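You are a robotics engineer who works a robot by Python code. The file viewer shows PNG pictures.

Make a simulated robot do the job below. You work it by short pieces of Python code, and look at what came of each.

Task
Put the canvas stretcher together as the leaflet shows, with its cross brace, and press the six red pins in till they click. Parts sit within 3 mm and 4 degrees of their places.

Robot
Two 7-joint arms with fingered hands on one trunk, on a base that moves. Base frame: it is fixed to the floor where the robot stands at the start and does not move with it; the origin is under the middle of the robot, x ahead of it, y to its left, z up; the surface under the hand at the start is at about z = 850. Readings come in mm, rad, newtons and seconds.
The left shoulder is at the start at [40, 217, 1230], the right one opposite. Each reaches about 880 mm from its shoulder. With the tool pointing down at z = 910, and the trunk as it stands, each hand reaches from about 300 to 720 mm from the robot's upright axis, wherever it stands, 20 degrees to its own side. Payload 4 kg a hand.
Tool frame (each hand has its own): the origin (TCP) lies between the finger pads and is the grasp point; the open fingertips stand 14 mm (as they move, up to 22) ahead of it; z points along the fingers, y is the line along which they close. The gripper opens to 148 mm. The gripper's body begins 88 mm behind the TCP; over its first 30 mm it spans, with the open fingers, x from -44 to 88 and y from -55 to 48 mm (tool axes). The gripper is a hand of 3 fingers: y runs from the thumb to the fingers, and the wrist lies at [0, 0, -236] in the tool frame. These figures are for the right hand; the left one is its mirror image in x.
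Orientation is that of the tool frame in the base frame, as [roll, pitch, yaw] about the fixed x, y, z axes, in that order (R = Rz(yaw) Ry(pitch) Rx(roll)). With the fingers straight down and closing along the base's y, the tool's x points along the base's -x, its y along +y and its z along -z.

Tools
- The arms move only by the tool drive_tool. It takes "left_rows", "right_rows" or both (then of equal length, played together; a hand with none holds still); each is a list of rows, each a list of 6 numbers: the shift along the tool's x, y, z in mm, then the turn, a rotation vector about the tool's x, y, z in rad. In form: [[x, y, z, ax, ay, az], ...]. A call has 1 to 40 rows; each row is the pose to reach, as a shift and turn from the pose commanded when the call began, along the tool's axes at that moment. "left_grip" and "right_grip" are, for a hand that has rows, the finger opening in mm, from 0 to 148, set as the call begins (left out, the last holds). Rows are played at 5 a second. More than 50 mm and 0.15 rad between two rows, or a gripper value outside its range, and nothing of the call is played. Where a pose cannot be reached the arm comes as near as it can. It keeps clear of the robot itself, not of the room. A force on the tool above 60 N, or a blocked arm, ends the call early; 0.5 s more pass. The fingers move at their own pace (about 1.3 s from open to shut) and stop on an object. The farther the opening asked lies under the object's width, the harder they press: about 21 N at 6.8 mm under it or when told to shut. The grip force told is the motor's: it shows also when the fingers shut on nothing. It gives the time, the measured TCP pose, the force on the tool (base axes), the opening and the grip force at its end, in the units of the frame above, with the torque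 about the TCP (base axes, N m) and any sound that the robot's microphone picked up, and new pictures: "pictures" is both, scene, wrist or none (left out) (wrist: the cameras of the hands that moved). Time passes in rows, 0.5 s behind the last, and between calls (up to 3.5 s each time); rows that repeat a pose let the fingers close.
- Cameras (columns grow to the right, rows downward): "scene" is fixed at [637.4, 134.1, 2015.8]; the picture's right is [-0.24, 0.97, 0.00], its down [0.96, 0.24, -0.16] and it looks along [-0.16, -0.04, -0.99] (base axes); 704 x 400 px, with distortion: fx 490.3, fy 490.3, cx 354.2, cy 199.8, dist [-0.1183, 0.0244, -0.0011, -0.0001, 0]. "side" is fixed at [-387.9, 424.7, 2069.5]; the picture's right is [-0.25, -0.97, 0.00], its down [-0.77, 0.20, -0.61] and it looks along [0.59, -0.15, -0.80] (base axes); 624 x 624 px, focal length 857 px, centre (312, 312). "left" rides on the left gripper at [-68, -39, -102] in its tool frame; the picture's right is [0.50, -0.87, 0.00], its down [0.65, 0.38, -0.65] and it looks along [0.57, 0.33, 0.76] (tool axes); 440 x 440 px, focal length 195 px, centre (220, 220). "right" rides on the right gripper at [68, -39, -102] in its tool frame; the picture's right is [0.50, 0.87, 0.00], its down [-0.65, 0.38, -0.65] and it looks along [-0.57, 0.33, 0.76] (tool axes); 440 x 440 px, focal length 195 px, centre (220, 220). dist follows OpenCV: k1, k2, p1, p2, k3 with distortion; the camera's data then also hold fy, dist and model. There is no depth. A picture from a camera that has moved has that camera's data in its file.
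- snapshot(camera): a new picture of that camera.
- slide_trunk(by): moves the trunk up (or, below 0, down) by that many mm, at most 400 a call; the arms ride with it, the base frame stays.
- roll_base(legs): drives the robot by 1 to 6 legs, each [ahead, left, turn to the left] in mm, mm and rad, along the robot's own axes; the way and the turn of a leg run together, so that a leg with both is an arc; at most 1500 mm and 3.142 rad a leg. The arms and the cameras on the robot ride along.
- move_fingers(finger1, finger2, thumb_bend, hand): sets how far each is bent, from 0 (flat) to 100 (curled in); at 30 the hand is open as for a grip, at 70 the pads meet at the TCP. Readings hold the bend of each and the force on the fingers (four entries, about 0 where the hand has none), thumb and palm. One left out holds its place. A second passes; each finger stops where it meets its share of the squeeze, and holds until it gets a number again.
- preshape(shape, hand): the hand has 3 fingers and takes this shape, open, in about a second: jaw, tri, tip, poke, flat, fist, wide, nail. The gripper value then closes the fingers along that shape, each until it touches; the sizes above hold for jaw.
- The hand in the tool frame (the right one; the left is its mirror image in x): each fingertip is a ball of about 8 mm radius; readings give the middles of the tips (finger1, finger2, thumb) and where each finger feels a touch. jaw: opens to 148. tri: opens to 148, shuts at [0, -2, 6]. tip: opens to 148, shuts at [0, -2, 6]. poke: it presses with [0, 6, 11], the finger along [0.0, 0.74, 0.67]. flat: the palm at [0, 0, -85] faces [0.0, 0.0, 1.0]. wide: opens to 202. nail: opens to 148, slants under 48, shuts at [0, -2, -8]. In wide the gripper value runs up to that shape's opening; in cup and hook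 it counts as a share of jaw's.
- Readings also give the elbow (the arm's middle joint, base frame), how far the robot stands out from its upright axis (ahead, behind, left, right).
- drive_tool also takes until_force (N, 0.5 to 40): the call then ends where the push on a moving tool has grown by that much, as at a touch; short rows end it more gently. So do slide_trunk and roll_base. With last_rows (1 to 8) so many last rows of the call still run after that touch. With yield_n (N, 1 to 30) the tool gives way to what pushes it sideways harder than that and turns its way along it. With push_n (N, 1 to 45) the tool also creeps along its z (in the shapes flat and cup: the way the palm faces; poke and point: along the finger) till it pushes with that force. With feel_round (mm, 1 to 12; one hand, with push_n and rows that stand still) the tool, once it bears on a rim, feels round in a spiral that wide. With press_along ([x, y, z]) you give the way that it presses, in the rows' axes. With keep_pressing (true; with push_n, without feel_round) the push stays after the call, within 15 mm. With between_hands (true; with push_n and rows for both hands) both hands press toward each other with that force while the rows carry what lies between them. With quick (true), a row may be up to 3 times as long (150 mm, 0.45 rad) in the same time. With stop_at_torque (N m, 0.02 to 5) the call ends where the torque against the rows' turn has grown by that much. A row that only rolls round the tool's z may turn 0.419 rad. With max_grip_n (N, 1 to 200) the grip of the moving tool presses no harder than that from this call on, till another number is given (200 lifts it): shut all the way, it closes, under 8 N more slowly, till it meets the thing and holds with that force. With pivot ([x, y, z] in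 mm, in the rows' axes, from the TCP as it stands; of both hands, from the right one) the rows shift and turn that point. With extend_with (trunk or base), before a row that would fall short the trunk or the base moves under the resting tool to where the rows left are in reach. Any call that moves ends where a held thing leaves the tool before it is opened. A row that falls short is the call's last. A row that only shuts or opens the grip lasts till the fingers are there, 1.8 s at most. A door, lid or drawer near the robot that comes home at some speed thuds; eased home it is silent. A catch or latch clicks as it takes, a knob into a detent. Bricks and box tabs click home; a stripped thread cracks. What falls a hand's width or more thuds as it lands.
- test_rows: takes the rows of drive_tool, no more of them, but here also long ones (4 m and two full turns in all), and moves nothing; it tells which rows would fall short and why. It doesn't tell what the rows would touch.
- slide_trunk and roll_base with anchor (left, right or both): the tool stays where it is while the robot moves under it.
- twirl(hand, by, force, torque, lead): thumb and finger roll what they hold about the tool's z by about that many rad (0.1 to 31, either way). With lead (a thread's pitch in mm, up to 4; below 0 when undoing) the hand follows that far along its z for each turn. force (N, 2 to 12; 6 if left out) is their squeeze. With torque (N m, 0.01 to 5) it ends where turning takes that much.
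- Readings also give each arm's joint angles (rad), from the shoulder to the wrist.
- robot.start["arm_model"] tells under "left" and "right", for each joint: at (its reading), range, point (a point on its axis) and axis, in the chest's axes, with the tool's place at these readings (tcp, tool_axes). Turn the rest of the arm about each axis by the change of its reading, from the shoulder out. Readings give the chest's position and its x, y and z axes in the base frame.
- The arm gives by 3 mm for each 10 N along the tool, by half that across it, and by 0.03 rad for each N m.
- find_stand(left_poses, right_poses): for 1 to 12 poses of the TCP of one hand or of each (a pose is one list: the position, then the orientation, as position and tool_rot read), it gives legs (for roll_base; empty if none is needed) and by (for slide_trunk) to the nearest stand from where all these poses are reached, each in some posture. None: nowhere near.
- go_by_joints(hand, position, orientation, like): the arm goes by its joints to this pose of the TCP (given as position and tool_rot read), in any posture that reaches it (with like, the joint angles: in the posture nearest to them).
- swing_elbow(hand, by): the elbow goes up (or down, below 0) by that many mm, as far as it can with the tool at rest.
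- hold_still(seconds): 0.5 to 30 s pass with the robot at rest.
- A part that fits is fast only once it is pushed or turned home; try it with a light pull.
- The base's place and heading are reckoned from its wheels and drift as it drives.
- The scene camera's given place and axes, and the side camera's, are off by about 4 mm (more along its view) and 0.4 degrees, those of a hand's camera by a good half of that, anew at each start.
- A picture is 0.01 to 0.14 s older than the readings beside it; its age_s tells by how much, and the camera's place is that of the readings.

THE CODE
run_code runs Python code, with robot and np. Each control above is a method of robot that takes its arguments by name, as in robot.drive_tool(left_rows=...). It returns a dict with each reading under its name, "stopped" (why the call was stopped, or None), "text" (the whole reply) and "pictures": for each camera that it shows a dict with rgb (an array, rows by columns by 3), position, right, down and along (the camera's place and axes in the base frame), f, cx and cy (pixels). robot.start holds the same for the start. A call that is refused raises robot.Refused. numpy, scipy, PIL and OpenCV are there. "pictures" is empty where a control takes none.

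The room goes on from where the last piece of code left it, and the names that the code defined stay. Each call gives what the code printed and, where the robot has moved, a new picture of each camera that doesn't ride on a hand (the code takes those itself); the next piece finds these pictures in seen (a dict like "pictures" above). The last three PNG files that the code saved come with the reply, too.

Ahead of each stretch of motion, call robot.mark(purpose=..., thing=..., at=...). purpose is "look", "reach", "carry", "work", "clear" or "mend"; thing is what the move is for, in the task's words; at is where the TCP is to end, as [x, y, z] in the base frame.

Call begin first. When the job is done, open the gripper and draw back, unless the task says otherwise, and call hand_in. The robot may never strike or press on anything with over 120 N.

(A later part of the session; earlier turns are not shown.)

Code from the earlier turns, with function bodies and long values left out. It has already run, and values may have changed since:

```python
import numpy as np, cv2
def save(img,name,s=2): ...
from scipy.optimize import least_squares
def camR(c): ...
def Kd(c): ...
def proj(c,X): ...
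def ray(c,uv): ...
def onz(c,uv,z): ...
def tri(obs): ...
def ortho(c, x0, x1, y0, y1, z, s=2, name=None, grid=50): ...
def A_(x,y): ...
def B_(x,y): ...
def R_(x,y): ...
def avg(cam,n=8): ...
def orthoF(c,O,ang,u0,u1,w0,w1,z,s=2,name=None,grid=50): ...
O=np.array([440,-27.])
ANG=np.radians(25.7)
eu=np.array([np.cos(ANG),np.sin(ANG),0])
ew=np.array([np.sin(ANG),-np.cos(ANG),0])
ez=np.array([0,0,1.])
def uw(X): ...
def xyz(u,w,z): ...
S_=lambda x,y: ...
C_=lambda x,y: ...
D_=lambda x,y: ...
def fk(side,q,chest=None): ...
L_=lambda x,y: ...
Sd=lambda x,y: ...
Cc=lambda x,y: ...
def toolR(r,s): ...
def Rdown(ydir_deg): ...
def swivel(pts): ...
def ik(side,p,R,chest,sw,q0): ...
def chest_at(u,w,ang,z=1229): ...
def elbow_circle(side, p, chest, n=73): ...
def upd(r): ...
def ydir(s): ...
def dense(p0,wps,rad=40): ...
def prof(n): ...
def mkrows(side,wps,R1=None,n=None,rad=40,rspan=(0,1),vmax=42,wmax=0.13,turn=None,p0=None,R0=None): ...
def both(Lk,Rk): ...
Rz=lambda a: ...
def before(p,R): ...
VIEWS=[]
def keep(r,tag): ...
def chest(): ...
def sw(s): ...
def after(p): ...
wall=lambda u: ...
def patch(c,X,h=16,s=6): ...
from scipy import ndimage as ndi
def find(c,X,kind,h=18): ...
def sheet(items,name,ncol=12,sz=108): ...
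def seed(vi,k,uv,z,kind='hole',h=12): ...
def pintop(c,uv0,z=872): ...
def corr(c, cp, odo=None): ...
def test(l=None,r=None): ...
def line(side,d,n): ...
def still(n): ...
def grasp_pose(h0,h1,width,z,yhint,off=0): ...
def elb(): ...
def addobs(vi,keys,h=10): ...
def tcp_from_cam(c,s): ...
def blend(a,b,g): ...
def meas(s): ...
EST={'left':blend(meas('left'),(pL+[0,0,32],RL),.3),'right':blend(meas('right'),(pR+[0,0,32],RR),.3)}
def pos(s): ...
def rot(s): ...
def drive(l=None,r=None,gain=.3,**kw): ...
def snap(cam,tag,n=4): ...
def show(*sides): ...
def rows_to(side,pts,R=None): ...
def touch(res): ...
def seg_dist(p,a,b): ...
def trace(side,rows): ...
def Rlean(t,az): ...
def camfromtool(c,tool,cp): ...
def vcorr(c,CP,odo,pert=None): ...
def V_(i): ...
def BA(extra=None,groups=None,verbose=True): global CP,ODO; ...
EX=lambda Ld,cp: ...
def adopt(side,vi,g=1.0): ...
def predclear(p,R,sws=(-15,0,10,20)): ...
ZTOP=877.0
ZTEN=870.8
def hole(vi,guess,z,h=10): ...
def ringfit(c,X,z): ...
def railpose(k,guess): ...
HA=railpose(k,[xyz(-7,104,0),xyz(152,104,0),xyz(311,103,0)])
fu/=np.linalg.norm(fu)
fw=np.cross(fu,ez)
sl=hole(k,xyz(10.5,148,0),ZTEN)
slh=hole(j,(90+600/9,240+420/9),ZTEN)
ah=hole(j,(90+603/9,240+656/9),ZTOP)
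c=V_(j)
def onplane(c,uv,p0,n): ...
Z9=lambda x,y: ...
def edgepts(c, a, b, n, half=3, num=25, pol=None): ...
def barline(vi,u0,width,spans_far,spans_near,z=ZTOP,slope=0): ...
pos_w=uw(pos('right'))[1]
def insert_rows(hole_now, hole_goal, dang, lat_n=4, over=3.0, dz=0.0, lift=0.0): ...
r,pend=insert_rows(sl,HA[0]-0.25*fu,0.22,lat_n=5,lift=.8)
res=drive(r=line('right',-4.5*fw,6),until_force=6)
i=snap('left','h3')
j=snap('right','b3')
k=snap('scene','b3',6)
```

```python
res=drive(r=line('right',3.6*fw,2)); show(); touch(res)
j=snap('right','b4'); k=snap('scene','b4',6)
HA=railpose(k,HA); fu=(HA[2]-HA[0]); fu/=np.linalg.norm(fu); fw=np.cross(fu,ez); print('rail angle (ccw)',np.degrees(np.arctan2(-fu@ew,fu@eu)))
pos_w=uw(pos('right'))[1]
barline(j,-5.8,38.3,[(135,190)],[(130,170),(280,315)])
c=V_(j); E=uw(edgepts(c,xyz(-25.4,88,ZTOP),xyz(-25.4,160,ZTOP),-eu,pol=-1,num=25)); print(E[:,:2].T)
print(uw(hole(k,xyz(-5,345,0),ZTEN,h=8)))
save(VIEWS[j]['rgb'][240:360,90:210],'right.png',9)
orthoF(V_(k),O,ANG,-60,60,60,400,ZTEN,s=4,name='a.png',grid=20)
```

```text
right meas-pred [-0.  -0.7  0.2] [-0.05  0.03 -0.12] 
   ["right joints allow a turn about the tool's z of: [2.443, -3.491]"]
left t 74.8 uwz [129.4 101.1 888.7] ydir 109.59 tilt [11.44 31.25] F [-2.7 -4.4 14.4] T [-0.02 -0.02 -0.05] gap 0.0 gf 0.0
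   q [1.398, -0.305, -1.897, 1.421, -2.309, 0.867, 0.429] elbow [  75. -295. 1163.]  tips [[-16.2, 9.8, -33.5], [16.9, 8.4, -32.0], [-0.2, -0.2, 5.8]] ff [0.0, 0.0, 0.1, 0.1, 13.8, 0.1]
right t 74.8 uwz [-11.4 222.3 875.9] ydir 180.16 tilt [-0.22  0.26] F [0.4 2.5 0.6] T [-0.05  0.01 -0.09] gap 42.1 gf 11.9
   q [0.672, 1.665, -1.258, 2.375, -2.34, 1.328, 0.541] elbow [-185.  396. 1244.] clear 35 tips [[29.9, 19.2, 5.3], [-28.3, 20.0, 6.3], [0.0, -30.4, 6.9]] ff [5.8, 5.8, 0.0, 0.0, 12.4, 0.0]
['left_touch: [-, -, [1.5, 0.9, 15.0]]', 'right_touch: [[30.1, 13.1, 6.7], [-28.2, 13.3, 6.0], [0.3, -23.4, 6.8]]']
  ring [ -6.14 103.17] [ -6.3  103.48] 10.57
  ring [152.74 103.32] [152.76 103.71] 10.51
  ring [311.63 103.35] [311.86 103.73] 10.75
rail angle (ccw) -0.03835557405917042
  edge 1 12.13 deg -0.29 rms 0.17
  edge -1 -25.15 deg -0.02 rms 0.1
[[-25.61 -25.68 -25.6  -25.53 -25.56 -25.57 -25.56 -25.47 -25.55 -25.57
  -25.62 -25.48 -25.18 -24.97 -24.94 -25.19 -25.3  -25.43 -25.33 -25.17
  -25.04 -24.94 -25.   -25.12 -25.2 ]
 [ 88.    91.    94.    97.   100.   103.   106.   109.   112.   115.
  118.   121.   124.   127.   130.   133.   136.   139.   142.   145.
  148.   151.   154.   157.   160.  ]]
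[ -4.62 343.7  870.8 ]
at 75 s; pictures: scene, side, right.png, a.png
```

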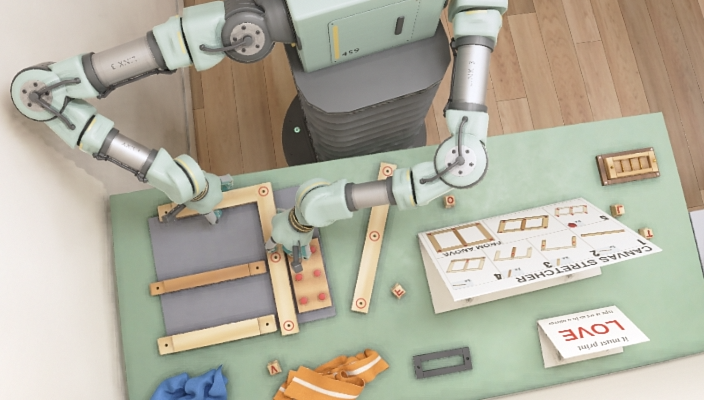

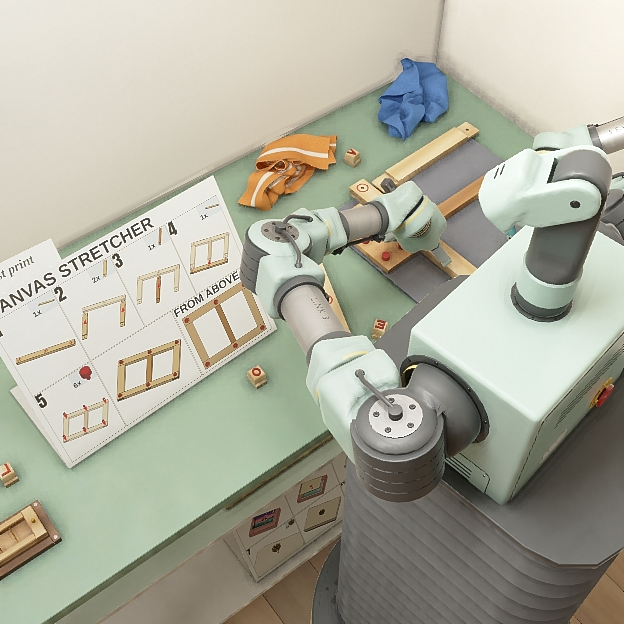

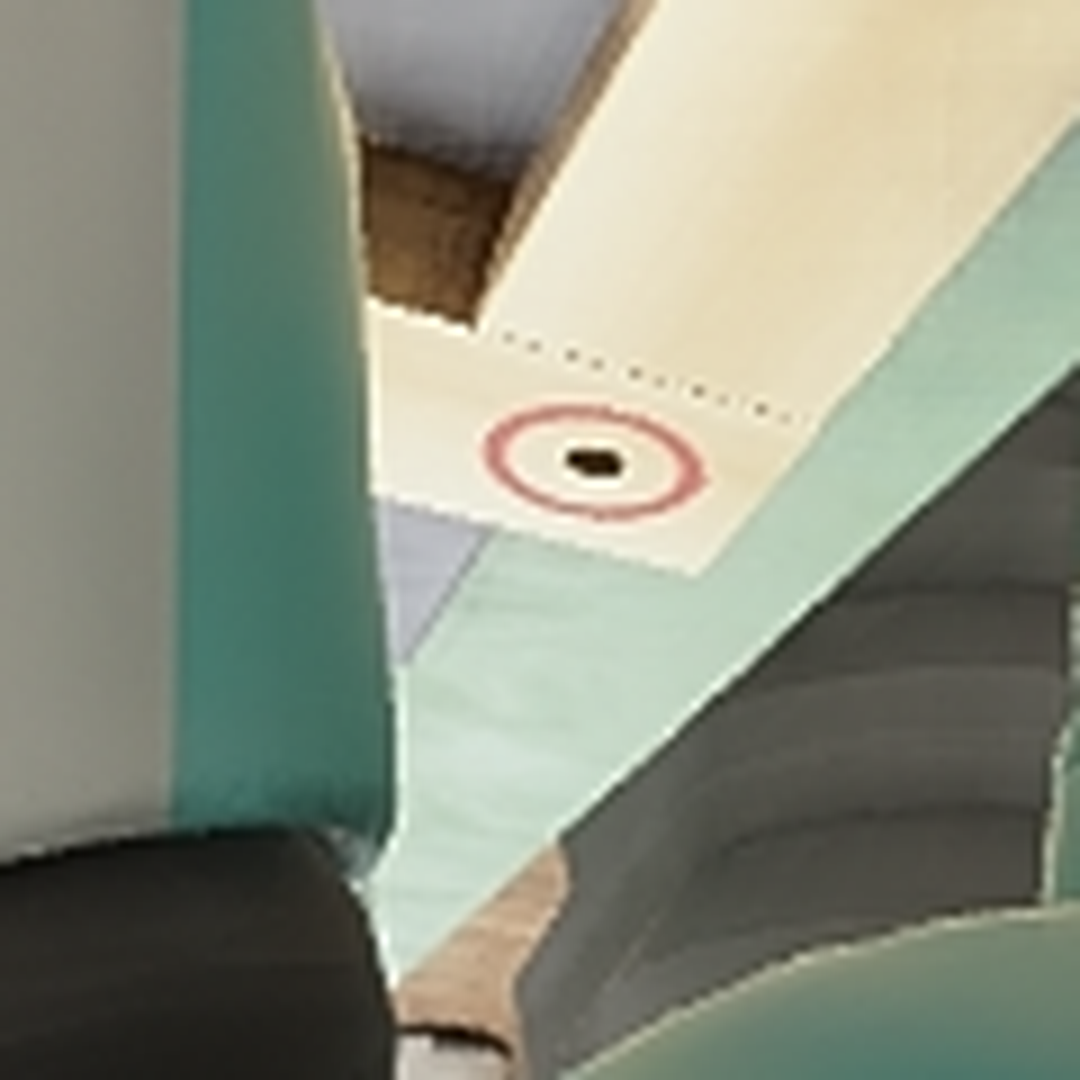

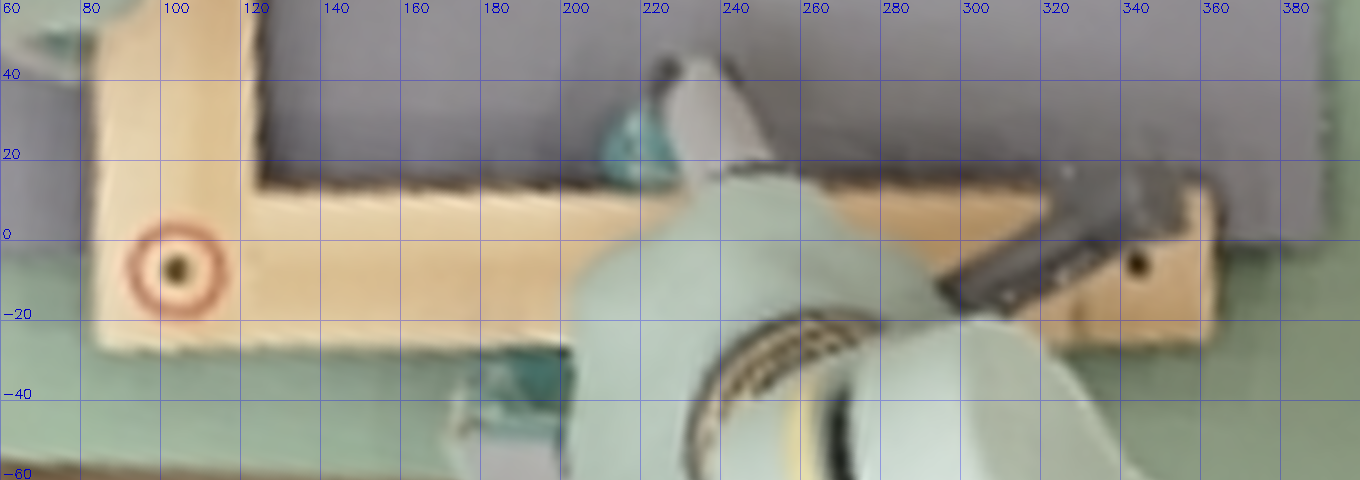

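```python
s2l=hole(k,xyz(298.5,152,0),ZTEN); s2r=hole(k,xyz(301,393,0),ZTEN); print(uw(s2l),uw(s2r),np.linalg.norm(s2l-s2r))
pR,RR=grasp_pose(s2l,s2r,38.3,875.6,180); pR=pR-1.0*RR[:,1]; print(uw(pR))
pr=pos('right')
r=mkrows('right',[pr+[0,0,42],pR+[0,0,42],pR],R1=RR,rad=[14,14],rspan=(.2,.8),vmax=42)
r=np.r_[still(2),r]; r[:4,:3]+=rot('right').T@(-0.7*eu)
if test(r=r):
    robot.mark(purpose='reach',thing='far side bar',at=pR.round().tolist())
    res=drive(r=r,right_grip=68,max_grip_n=8); show('right')
    res=upd(robot.move_fingers(finger1=57,finger2=57,thumb_bend=62,hand='right')); show(); touch(res)
    j=snap('right','c1'); k=snap('scene','c1',6)
    save(VIEWS[j]['rgb'],'right.png',2.5)
    orthoF(V_(k),O,ANG,-60,360,-30,430,ZTOP,s=3,name='a.png',grid=20)
```

```text
[299.29 152.36 870.8 ] [301.36 393.34 870.8 ] 240.9916944489307
[292.27 272.92 875.6 ]
every row is in reach
   right meas-pred [ 1.  -1.7  0.6] [ 0.08 -0.09  0.15] 
   ["right joints allow a turn about the tool's z of: [3.665, -2.618]"]
right t 78.2 uwz [292.6 272.4 875.8] ydir 180.54 tilt [ 0.04 -0.01] F [-0.4  0.  -0.7] T [-0.01  0.   -0.02] gap 67.7 gf 0.1
   q [1.08, 0.97, -1.087, 1.122, -2.417, 1.826, -0.389] elbow [  11.  295. 1140.] clear 145 tips [[35.6, 20.1, 6.4], [-37.6, 20.9, 5.6], [-0.2, -42.5, 6.4]] ff [0.1, 0.0, 0.0, 0.1, 0.0, 0.0]
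left t 79.5 uwz [129.4 101.1 888.7] ydir 109.59 tilt [11.44 31.25] F [-0.9 -2.3 15.4] T [-0.06  0.04  0.  ] gap 0.0 gf 0.1
   q [1.4, -0.305, -1.895, 1.426, -2.318, 0.869, 0.436] elbow [  75. -295. 1163.]  tips [[-16.2, 9.8, -33.5], [16.9, 8.4, -32.0], [-0.2, -0.2, 5.8]] ff [0.0, 0.1, 0.1, 0.0, 15.1, 0.0]
right t 79.5 uwz [292.6 272.4 875.8] ydir 180.54 tilt [ 0.04 -0.01] F [-0.2  0.4  0.1] T [ 0.03 -0.03  0.02] gap 42.5 gf 7.6
   q [1.079, 0.97, -1.086, 1.124, -2.417, 1.824, -0.387] elbow [  11.  295. 1140.] clear 145 tips [[30.2, 17.9, 6.5], [-30.0, 18.1, 6.9], [-0.4, -31.4, 6.2]] ff [4.0, 4.1, 0.0, 0.0, 8.4, 0.0]
['left_touch: [-, -, [1.2, 1.3, 14.9]]', 'right_touch: [[30.0, 11.9, 6.2], [-30.2, 11.9, 7.1], [0.5, -26.4, 6.0]]']
at 80 s; pictures: scene, side, right.png, a.png
```

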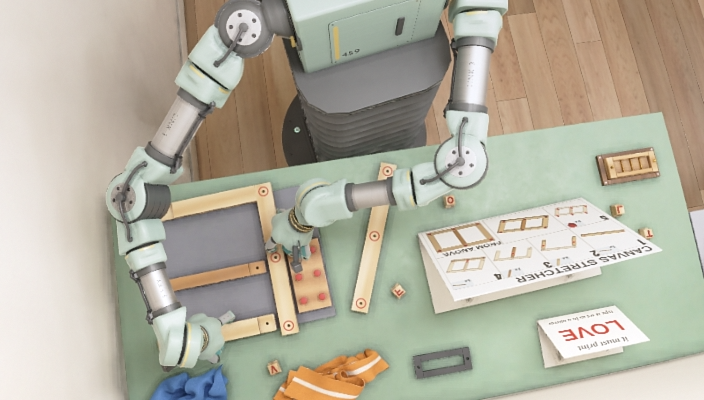

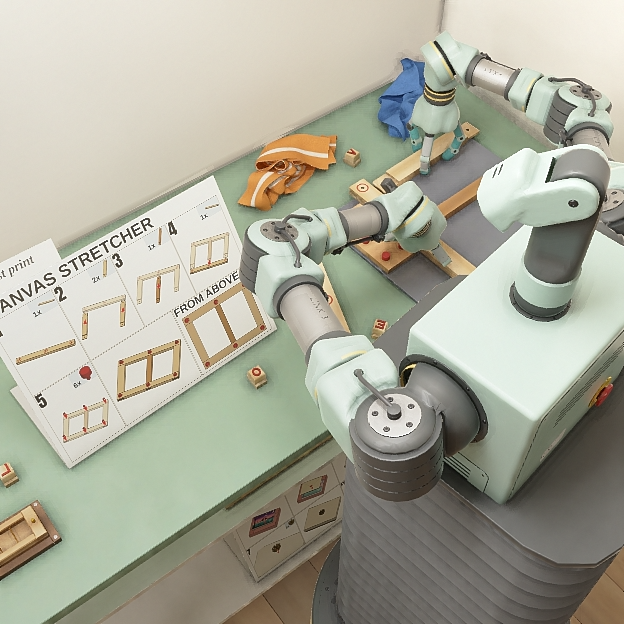

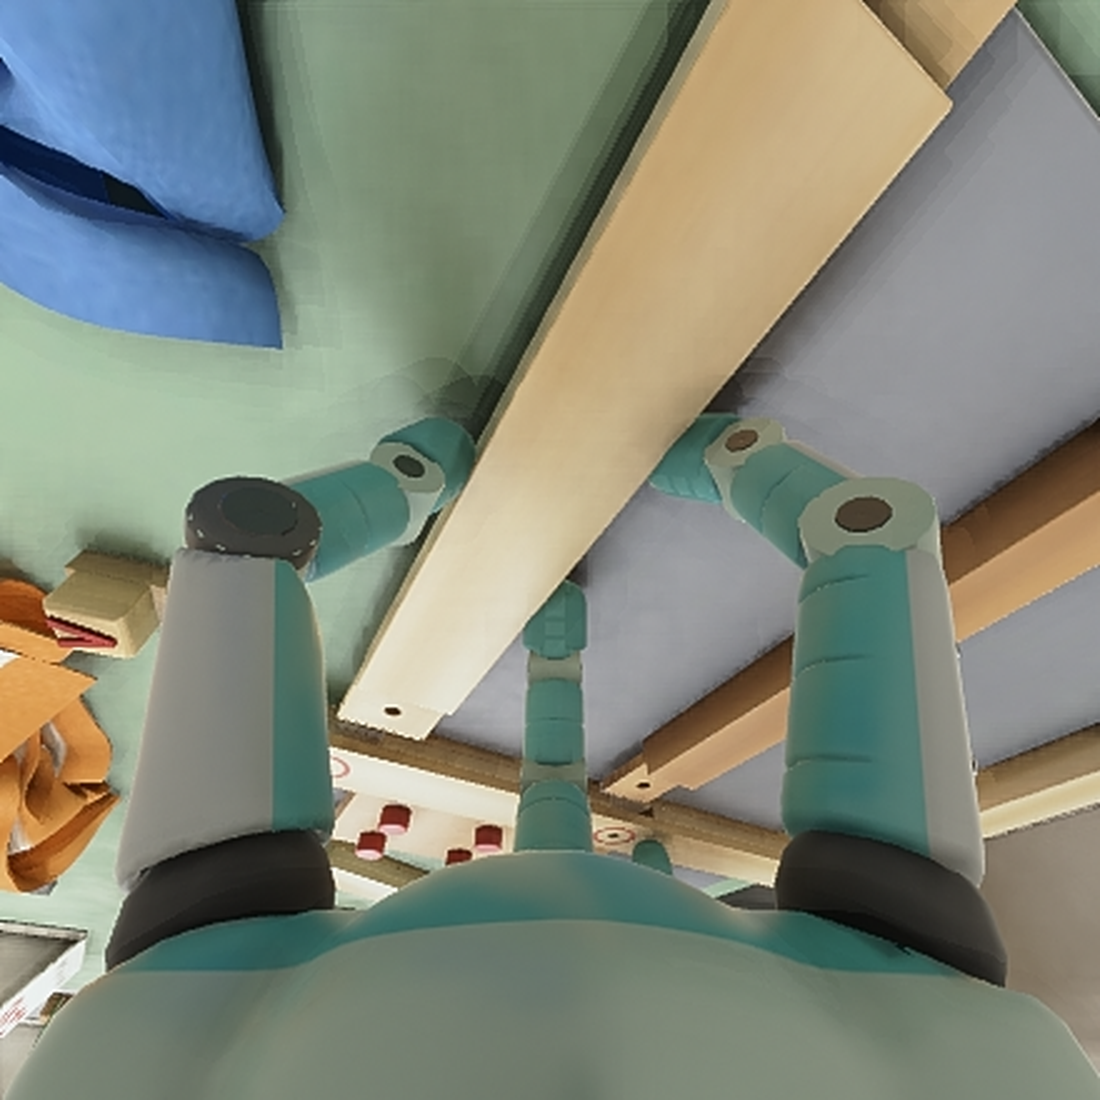

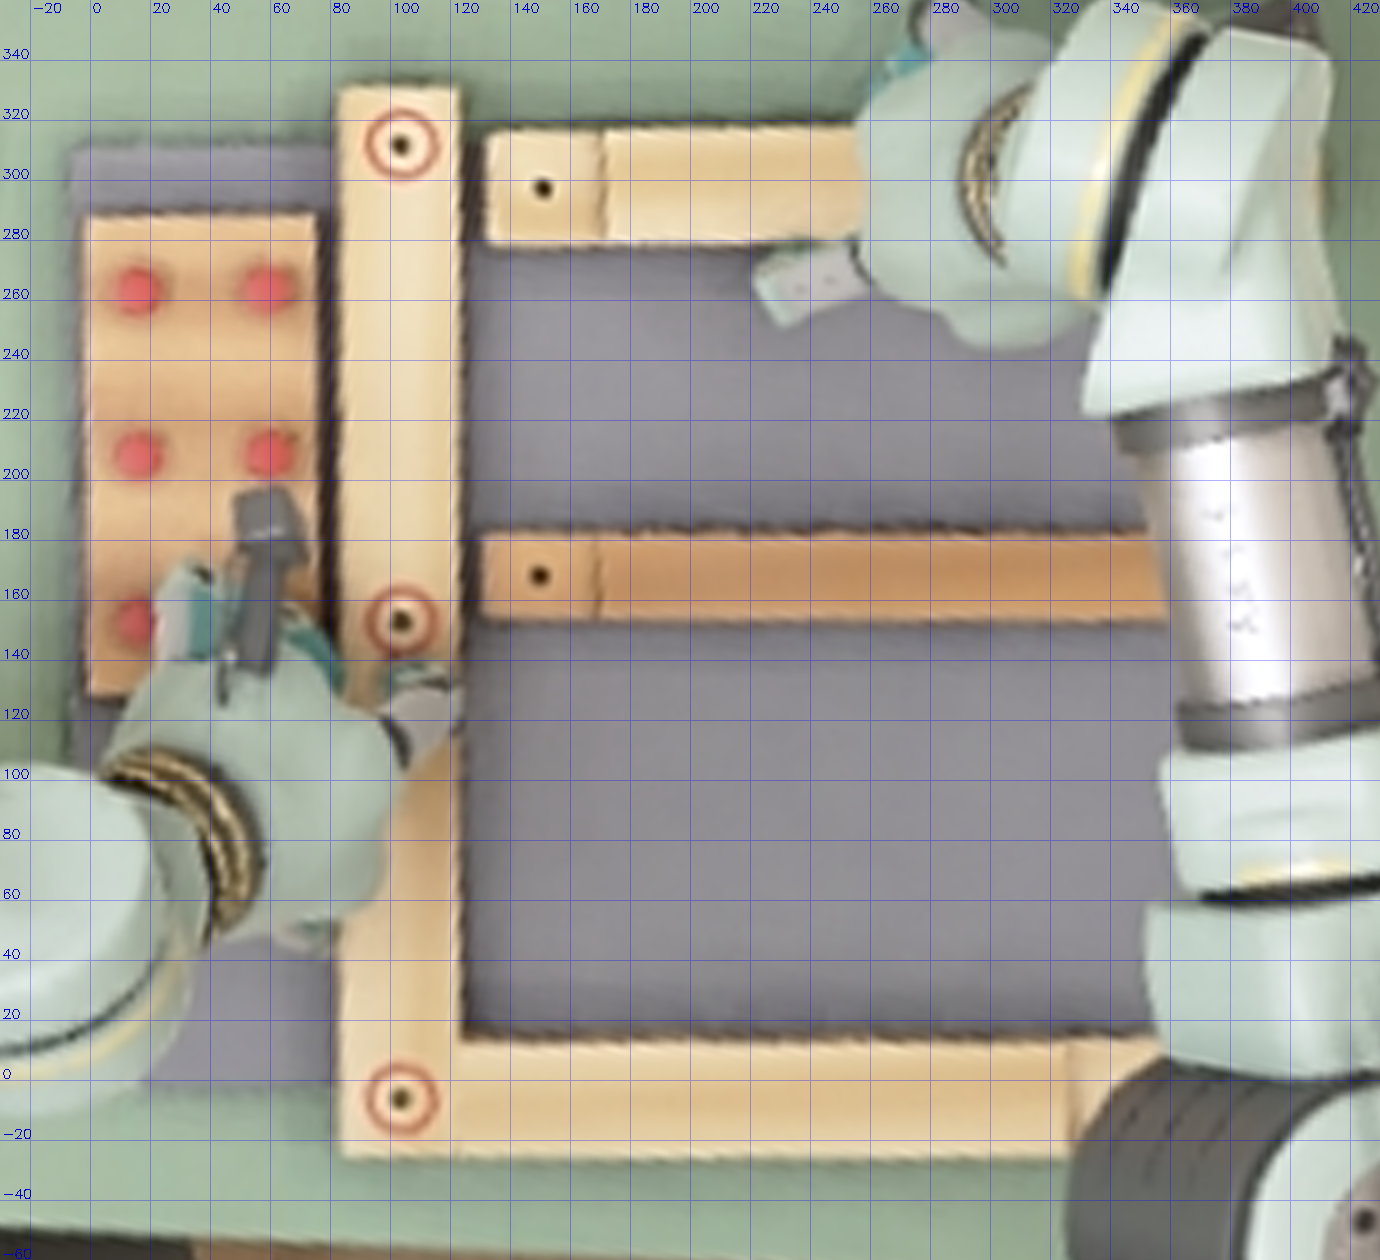

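```python
HA=railpose(k,HA); fu=(HA[2]-HA[0]); fu/=np.linalg.norm(fu); fw=np.cross(fu,ez); FA=np.degrees(np.arctan2(-fu@ew,fu@eu)); print('rail angle (ccw)',FA)
sl=hole(k,xyz(297.5,152,0),ZTEN); print('scene',uw(sl),'hand',uw(hole(j,R_(392,711),ZTEN)))
m=snap('side','c1',6); sr=hole(m,xyz(301,393,0),ZTEN); print('side right hole',uw(sr),'far ring',uw(hole(m,HA[2],ZTOP)))
pos_w=uw(pos('right'))[1]
barline(j,299.5,38.3,[(180,230)],[(180,215),(325,365)])
print('angle',np.degrees(np.arctan2((sr-sl)@eu,(sr-sl)@ew)))
pos_w=220; barline(k,-6,38.3,[(135,310)],[(135,310)])
```

```text
ring [ -6.18 103.52] [ -6.24 103.84] 10.6
  ring [152.7  103.64] [152.8  103.88] 10.53
  ring [311.72 103.43] [311.89 103.88] 10.77
rail angle (ccw) 0.004960357675310413
scene [297.59 152.16 870.8 ] hand [297.67 155.53 870.8 ]
side right hole [300.38 393.93 870.8 ] far ring [311.87 103.72 877.  ]
  edge 1 315.95 deg -1.4 rms 1.03
  edge -1 280.33 deg 0.58 rms 0.03
angle 0.6629601977640387
  edge 1 12.4 deg -0.03 rms 0.28
  edge -1 -25.64 deg 0.05 rms 0.16
at 80 s; pictures: none, as the robot has not moved
```

```python
r,pend=insert_rows(sl,HA[2]+0.3*fu,FA-0.6,lat_n=4,lift=.8,over=3.5); print(len(r),uw(pend))
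robot.mark(purpose='work',thing='far side bar into the first rail',at=pend.round().tolist())
res=drive(r=r,until_force=6); show(); touch(res)
j=snap('right','c2'); k=snap('scene','c2',6); m=snap('side','c2',6)
HA=railpose(k,HA); print('side right hole',uw(hole(m,xyz(312,345,0),ZTEN)))
save(VIEWS[j]['rgb'][240:360,90:210],'right.png',9)
orthoF(V_(k),O,ANG,-60,360,-30,430,ZTOP,s=3,name='a.png',grid=20)
```

```text
27 [305.84 223.83 875.79]
   right meas-pred [ 1.1  0.2 -0.3] [ 0.06 -0.06 -0.  ] 
   ["right joints allow a turn about the tool's z of: [3.491, -2.793]"]
left t 85.3 uwz [129.4 101.1 888.7] ydir 109.59 tilt [11.44 31.25] F [-0.4 -2.9 13.4] T [-0.06  0.01  0.02] gap 0.0 gf 0.1
   q [1.398, -0.307, -1.897, 1.422, -2.316, 0.869, 0.435] elbow [  76. -293. 1164.]  tips [[-16.2, 9.8, -33.5], [16.9, 8.4, -32.0], [0.3, 0.0, 4.8]] ff [0.1, 0.1, 0.0, 0.0, 13.6, 0.1]
right t 85.3 uwz [306.  221.  876.1] ydir 179.94 tilt [ 0.06 -0.02] F [-1.2  4.4  1.2] T [-0.02  0.01 -0.03] gap 42.7 gf 8.6
   q [1.105, 0.897, -1.112, 1.164, -2.452, 1.852, -0.279] elbow [  30.  274. 1134.] clear 167 tips [[30.2, 17.9, 6.5], [-29.3, 17.8, 5.5], [-0.4, -31.4, 6.2]] ff [4.3, 4.8, 0.0, 0.0, 8.2, 0.1]
['left_touch: [-, -, [1.1, 1.6, 14.0]]', 'right_touch: [[30.0, 12.7, 5.4], [-28.8, 12.5, 7.2], [0.2, -25.6, 6.7]]']
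  ring [ -6.19 103.64] [ -6.17 103.92] 10.59
  ring [152.8  103.52] [152.86 103.88] 10.54
  ring [311.81 103.22] [311.98 103.69] 10.74
side right hole [312.95 344.88 870.8 ]
at 85 s; pictures: scene, side, right.png, a.png
```

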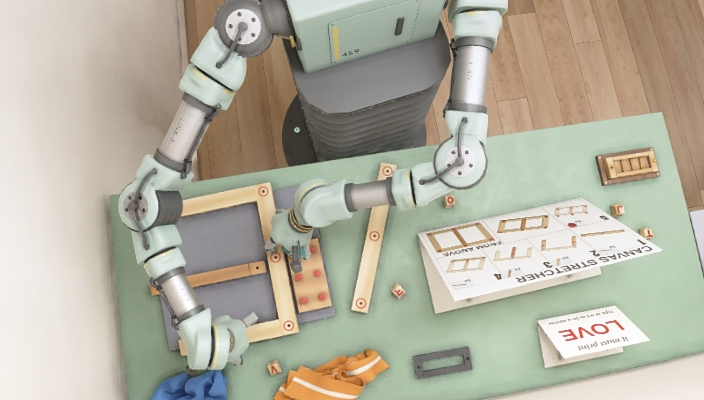

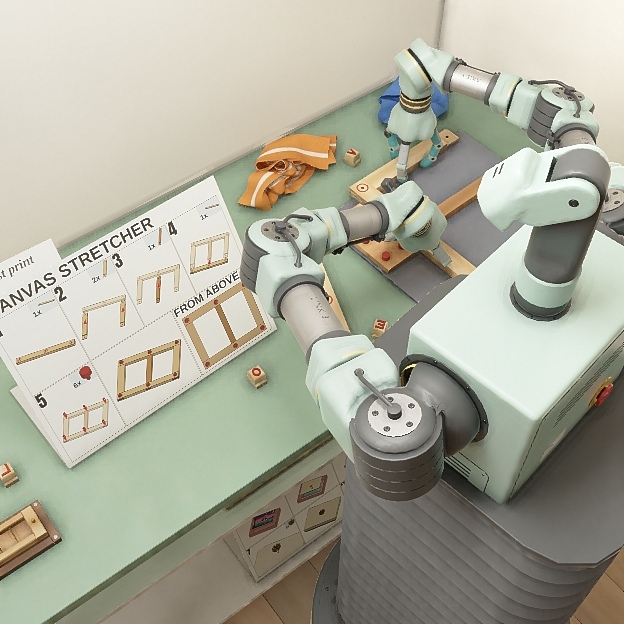

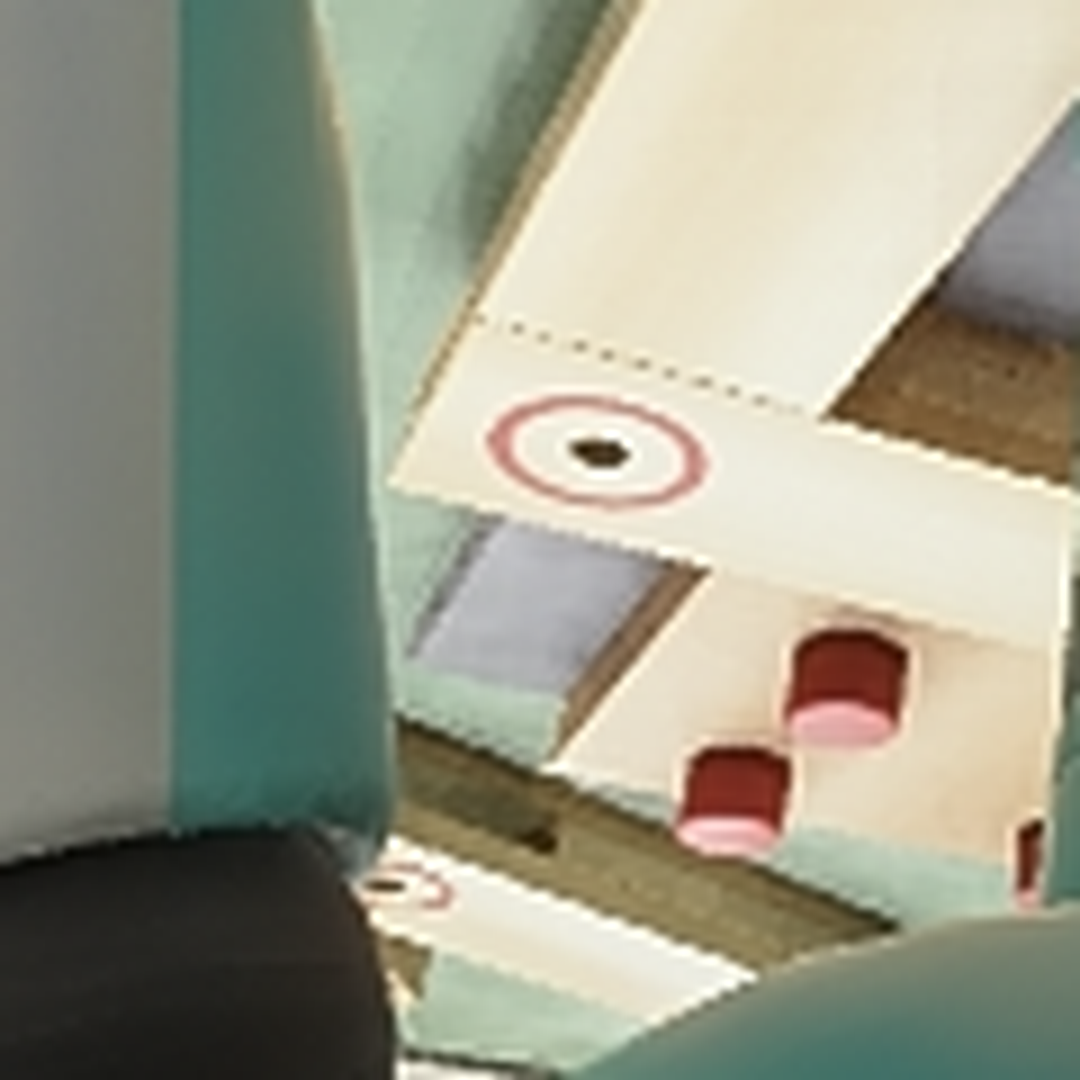

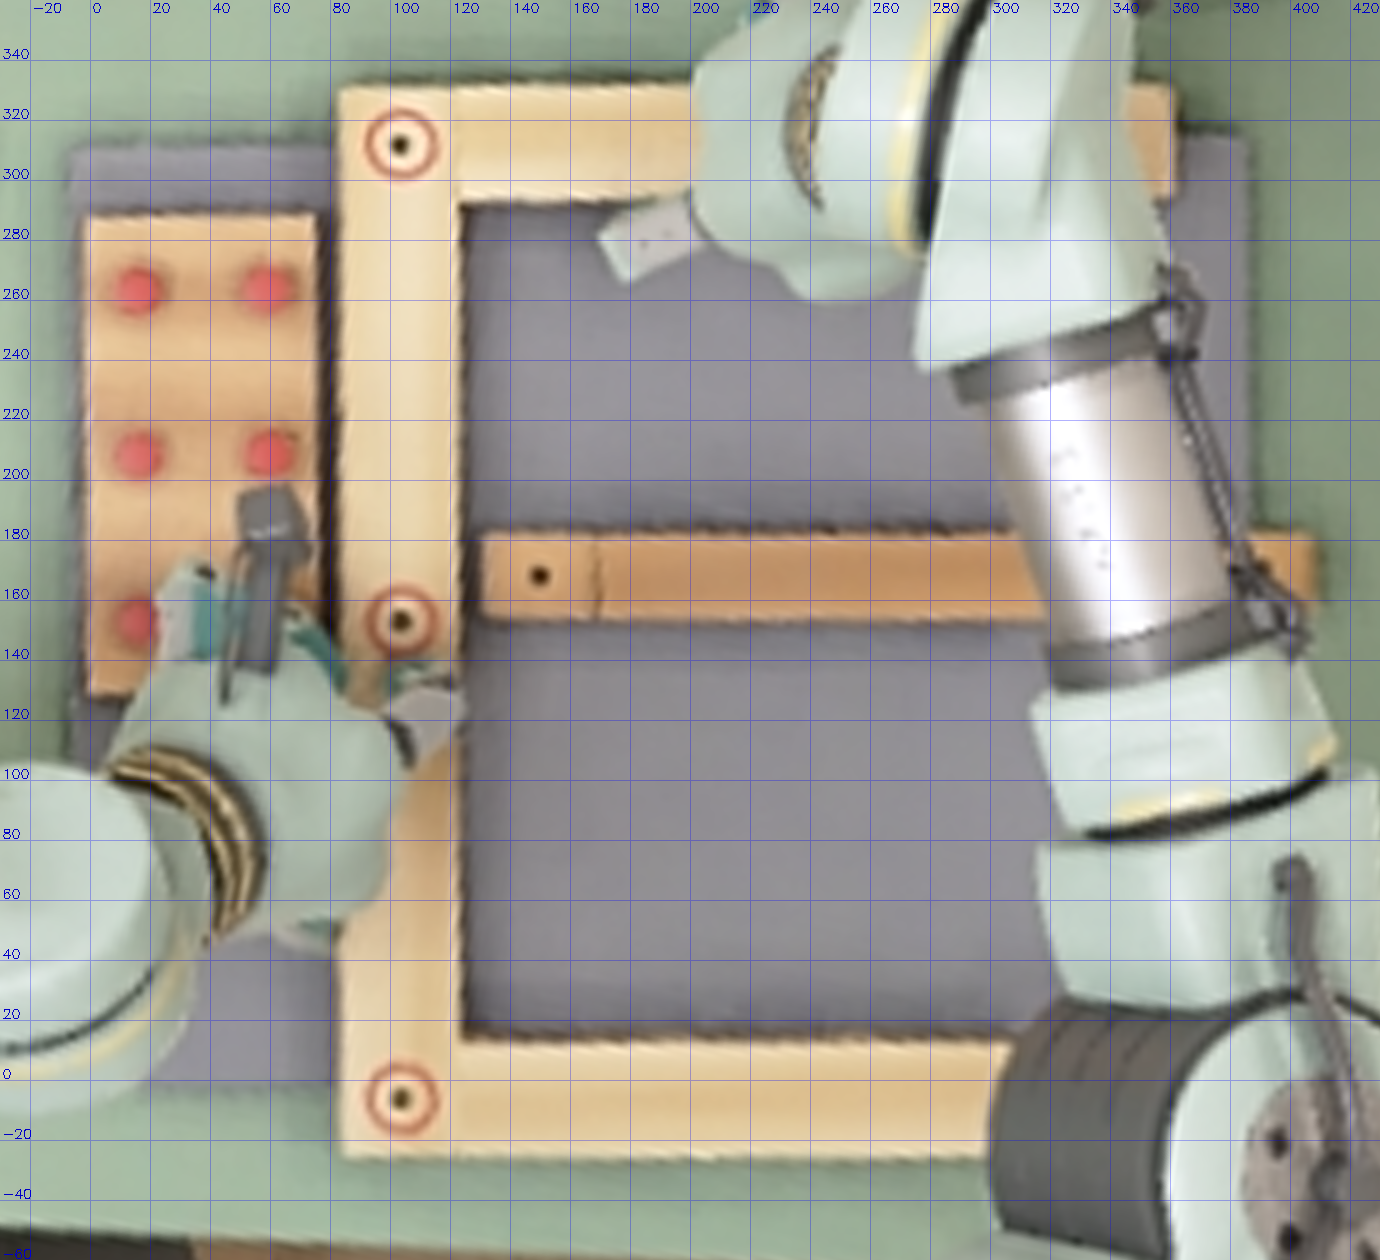

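```python
c=V_(j); ah=ringfit(c,hole(j,(90+600/9,240+452/9),ZTOP),ZTOP); print(uw(ah[0]),ah[1])
pos_w=uw(ah[0])[1]
E=uw(edgepts(c,xyz(293,130,ZTOP),xyz(293,170,ZTOP),-eu,pol=-1,num=10)); print(E[:,:2].T)
E=uw(edgepts(c,xyz(293,275,ZTOP),xyz(293,315,ZTOP),-eu,pol=-1,num=10)); print(E[:,:2].T)
orthoF(c,O,ANG,270,345,70,200,ZTOP,s=10,name='a.png',grid=10)
kl=hole(k,xyz(168,150,0),ZTEN); print(uw(kl))
```

```text
[311.2  103.54 877.  ] 10.714831650847472
[[292.87 293.   293.04 293.09 293.04 293.05 292.96 293.26 293.26 293.29]
 [130.   134.44 138.89 143.33 147.78 152.22 156.67 161.11 165.56 170.  ]]
[[293.65 293.61 293.68 293.69 293.68 293.73 293.78 293.74 293.79 293.81]
 [275.   279.44 283.89 288.33 292.78 297.22 301.67 306.11 310.56 315.  ]]
[167.64 150.95 870.8 ]
at 85 s; pictures: a.png
```

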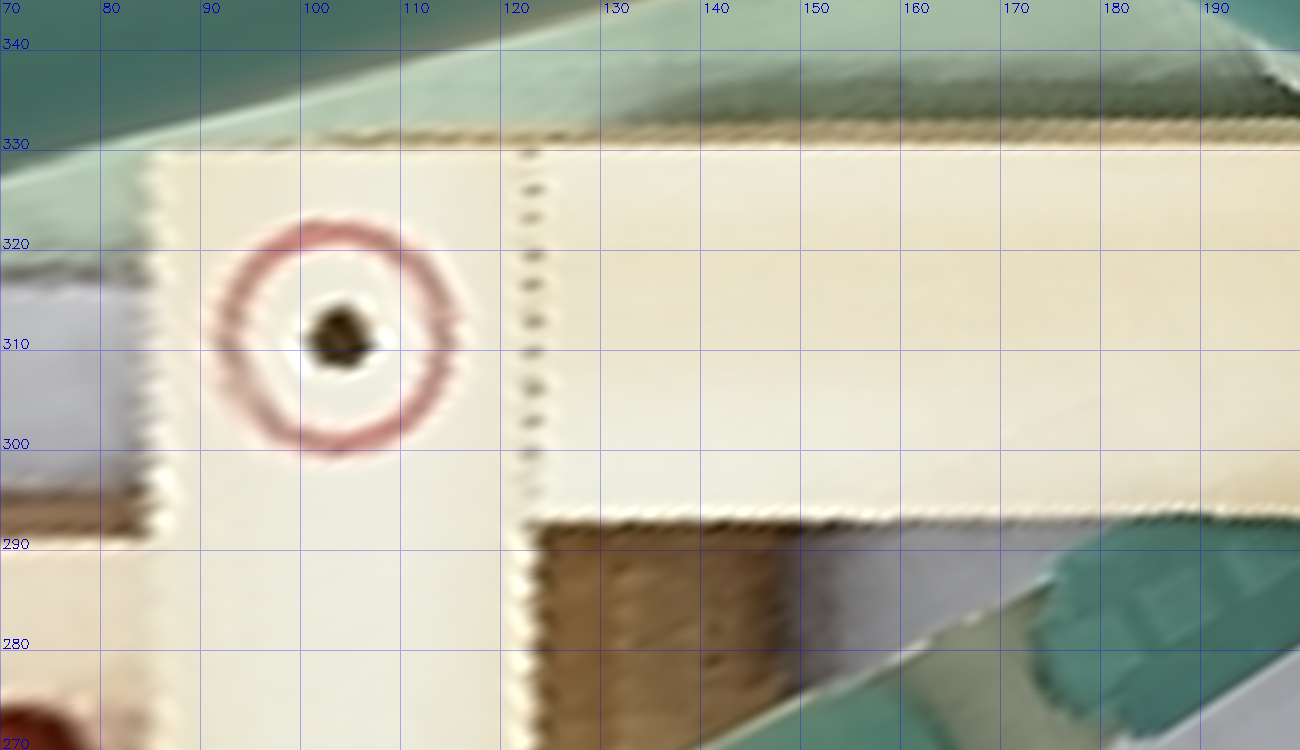

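```python
res=drive(r=rows_to('right',[pos('right')+(1.8*fw-0.9*fu)*f for f in (.4,.8,1)],Rz(np.radians(-.22))@rot('right'))); show('right')
kr=kl+241.2*ew+0.2*eu
pR,RR=grasp_pose(kl,kr,8,875.5,180,off=15); print(uw(pR))
pr=pos('right')
r=mkrows('right',[pr+[0,0,42],pR+[0,0,42],pR],R1=RR,rad=[14,14],rspan=(.2,.8),vmax=36)
r=np.r_[still(2),r]; r[:4,:3]+=rot('right').T@(-0.5*eu)
if test(r=r):
    robot.mark(purpose='reach',thing='cross brace',at=pR.round().tolist())
    res=drive(r=r,right_grip=68); show('right')
    res=upd(robot.move_fingers(finger1=57.5,finger2=57.5,thumb_bend=66,hand='right')); show(); touch(res)
    i=snap('left','d1'); j=snap('right','d1'); k=snap('scene','d1',6); m=snap('side','d1',6)
    save(VIEWS[j]['rgb'],'right.png',2.5); save(VIEWS[i]['rgb'],'left.png',2.5)
    orthoF(V_(k),O,ANG,-60,360,-30,430,ZTOP,s=3,name='a.png',grid=20)
```

```text
right meas-pred [ 0.8 -1.4  0.1] [ 0.05 -0.07  0.23] 
   ["right joints allow a turn about the tool's z of: [3.491, -2.793]"]
right t 86.0 uwz [305.7 222.2 875.9] ydir 179.79 tilt [ 0.08 -0.02] F [1.3 2.8 0.5] T [-0.04  0.   -0.01] gap 42.5 gf 8.6
   q [1.103, 0.901, -1.112, 1.169, -2.452, 1.852, -0.276] elbow [  30.  278. 1134.] clear 162 tips [[30.2, 17.9, 6.5], [-29.3, 17.8, 5.5], [-0.4, -31.4, 6.2]] ff [4.2, 4.1, 0.1, 0.0, 8.8, 0.1]
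[163.75 286.55 875.5 ]
every row is in reach
   right meas-pred [ 0.6 -1.  -0.7] [ 0.26  0.06 -0.  ] 
   ["right joints allow a turn about the tool's z of: [3.491, -2.967]"]
right t 89.3 uwz [163.9 286.2 875.3] ydir 180.05 tilt [ 0.02 -0.08] F [-0.3  0.2  0.1] T [ 0.01  0.02 -0.01] gap 67.8 gf 0.2
   q [0.824, 1.337, -1.047, 1.689, -2.253, 1.651, -0.07] elbow [-103.  370. 1170.] clear 65 tips [[36.0, 21.5, 6.0], [-36.9, 20.7, 5.5], [-0.1, -42.1, 6.0]] ff [0.1, 0.1, 0.0, 0.0, 0.0, 0.0]
left t 90.6 uwz [129.4 101.1 888.7] ydir 109.59 tilt [11.44 31.25] F [-1.3 -2.3 15.6] T [-0.11  0.04  0.01] gap 0.0 gf 0.1
   q [1.398, -0.305, -1.895, 1.421, -2.314, 0.867, 0.431] elbow [  76. -298. 1165.]  tips [[-16.2, 9.8, -33.5], [16.9, 8.4, -32.0], [0.0, 1.0, 5.7]] ff [0.0, 0.1, 0.0, 0.0, 15.1, 0.1]
right t 90.6 uwz [163.9 286.2 875.3] ydir 180.05 tilt [ 0.02 -0.08] F [ 0.9 -0.2 -0.2] T [-0.02  0.01 -0.02] gap 34.8 gf 2.1
   q [0.822, 1.337, -1.047, 1.688, -2.253, 1.649, -0.072] elbow [-103.  370. 1170.] clear 65 tips [[28.0, 17.2, 5.9], [-28.3, 16.8, 6.7], [0.7, -24.9, 8.4]] ff [0.9, 0.9, 0.0, 0.0, 2.6, 0.0]
['left_touch: [-, -, [0.5, 1.4, 15.2]]', 'right_touch: [[28.1, 9.8, 6.4], [-27.5, 10.0, 6.8], [0.0, -20.9, 8.5]]']
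at 91 s; pictures: scene, side, right.png, left.png, a.png
```

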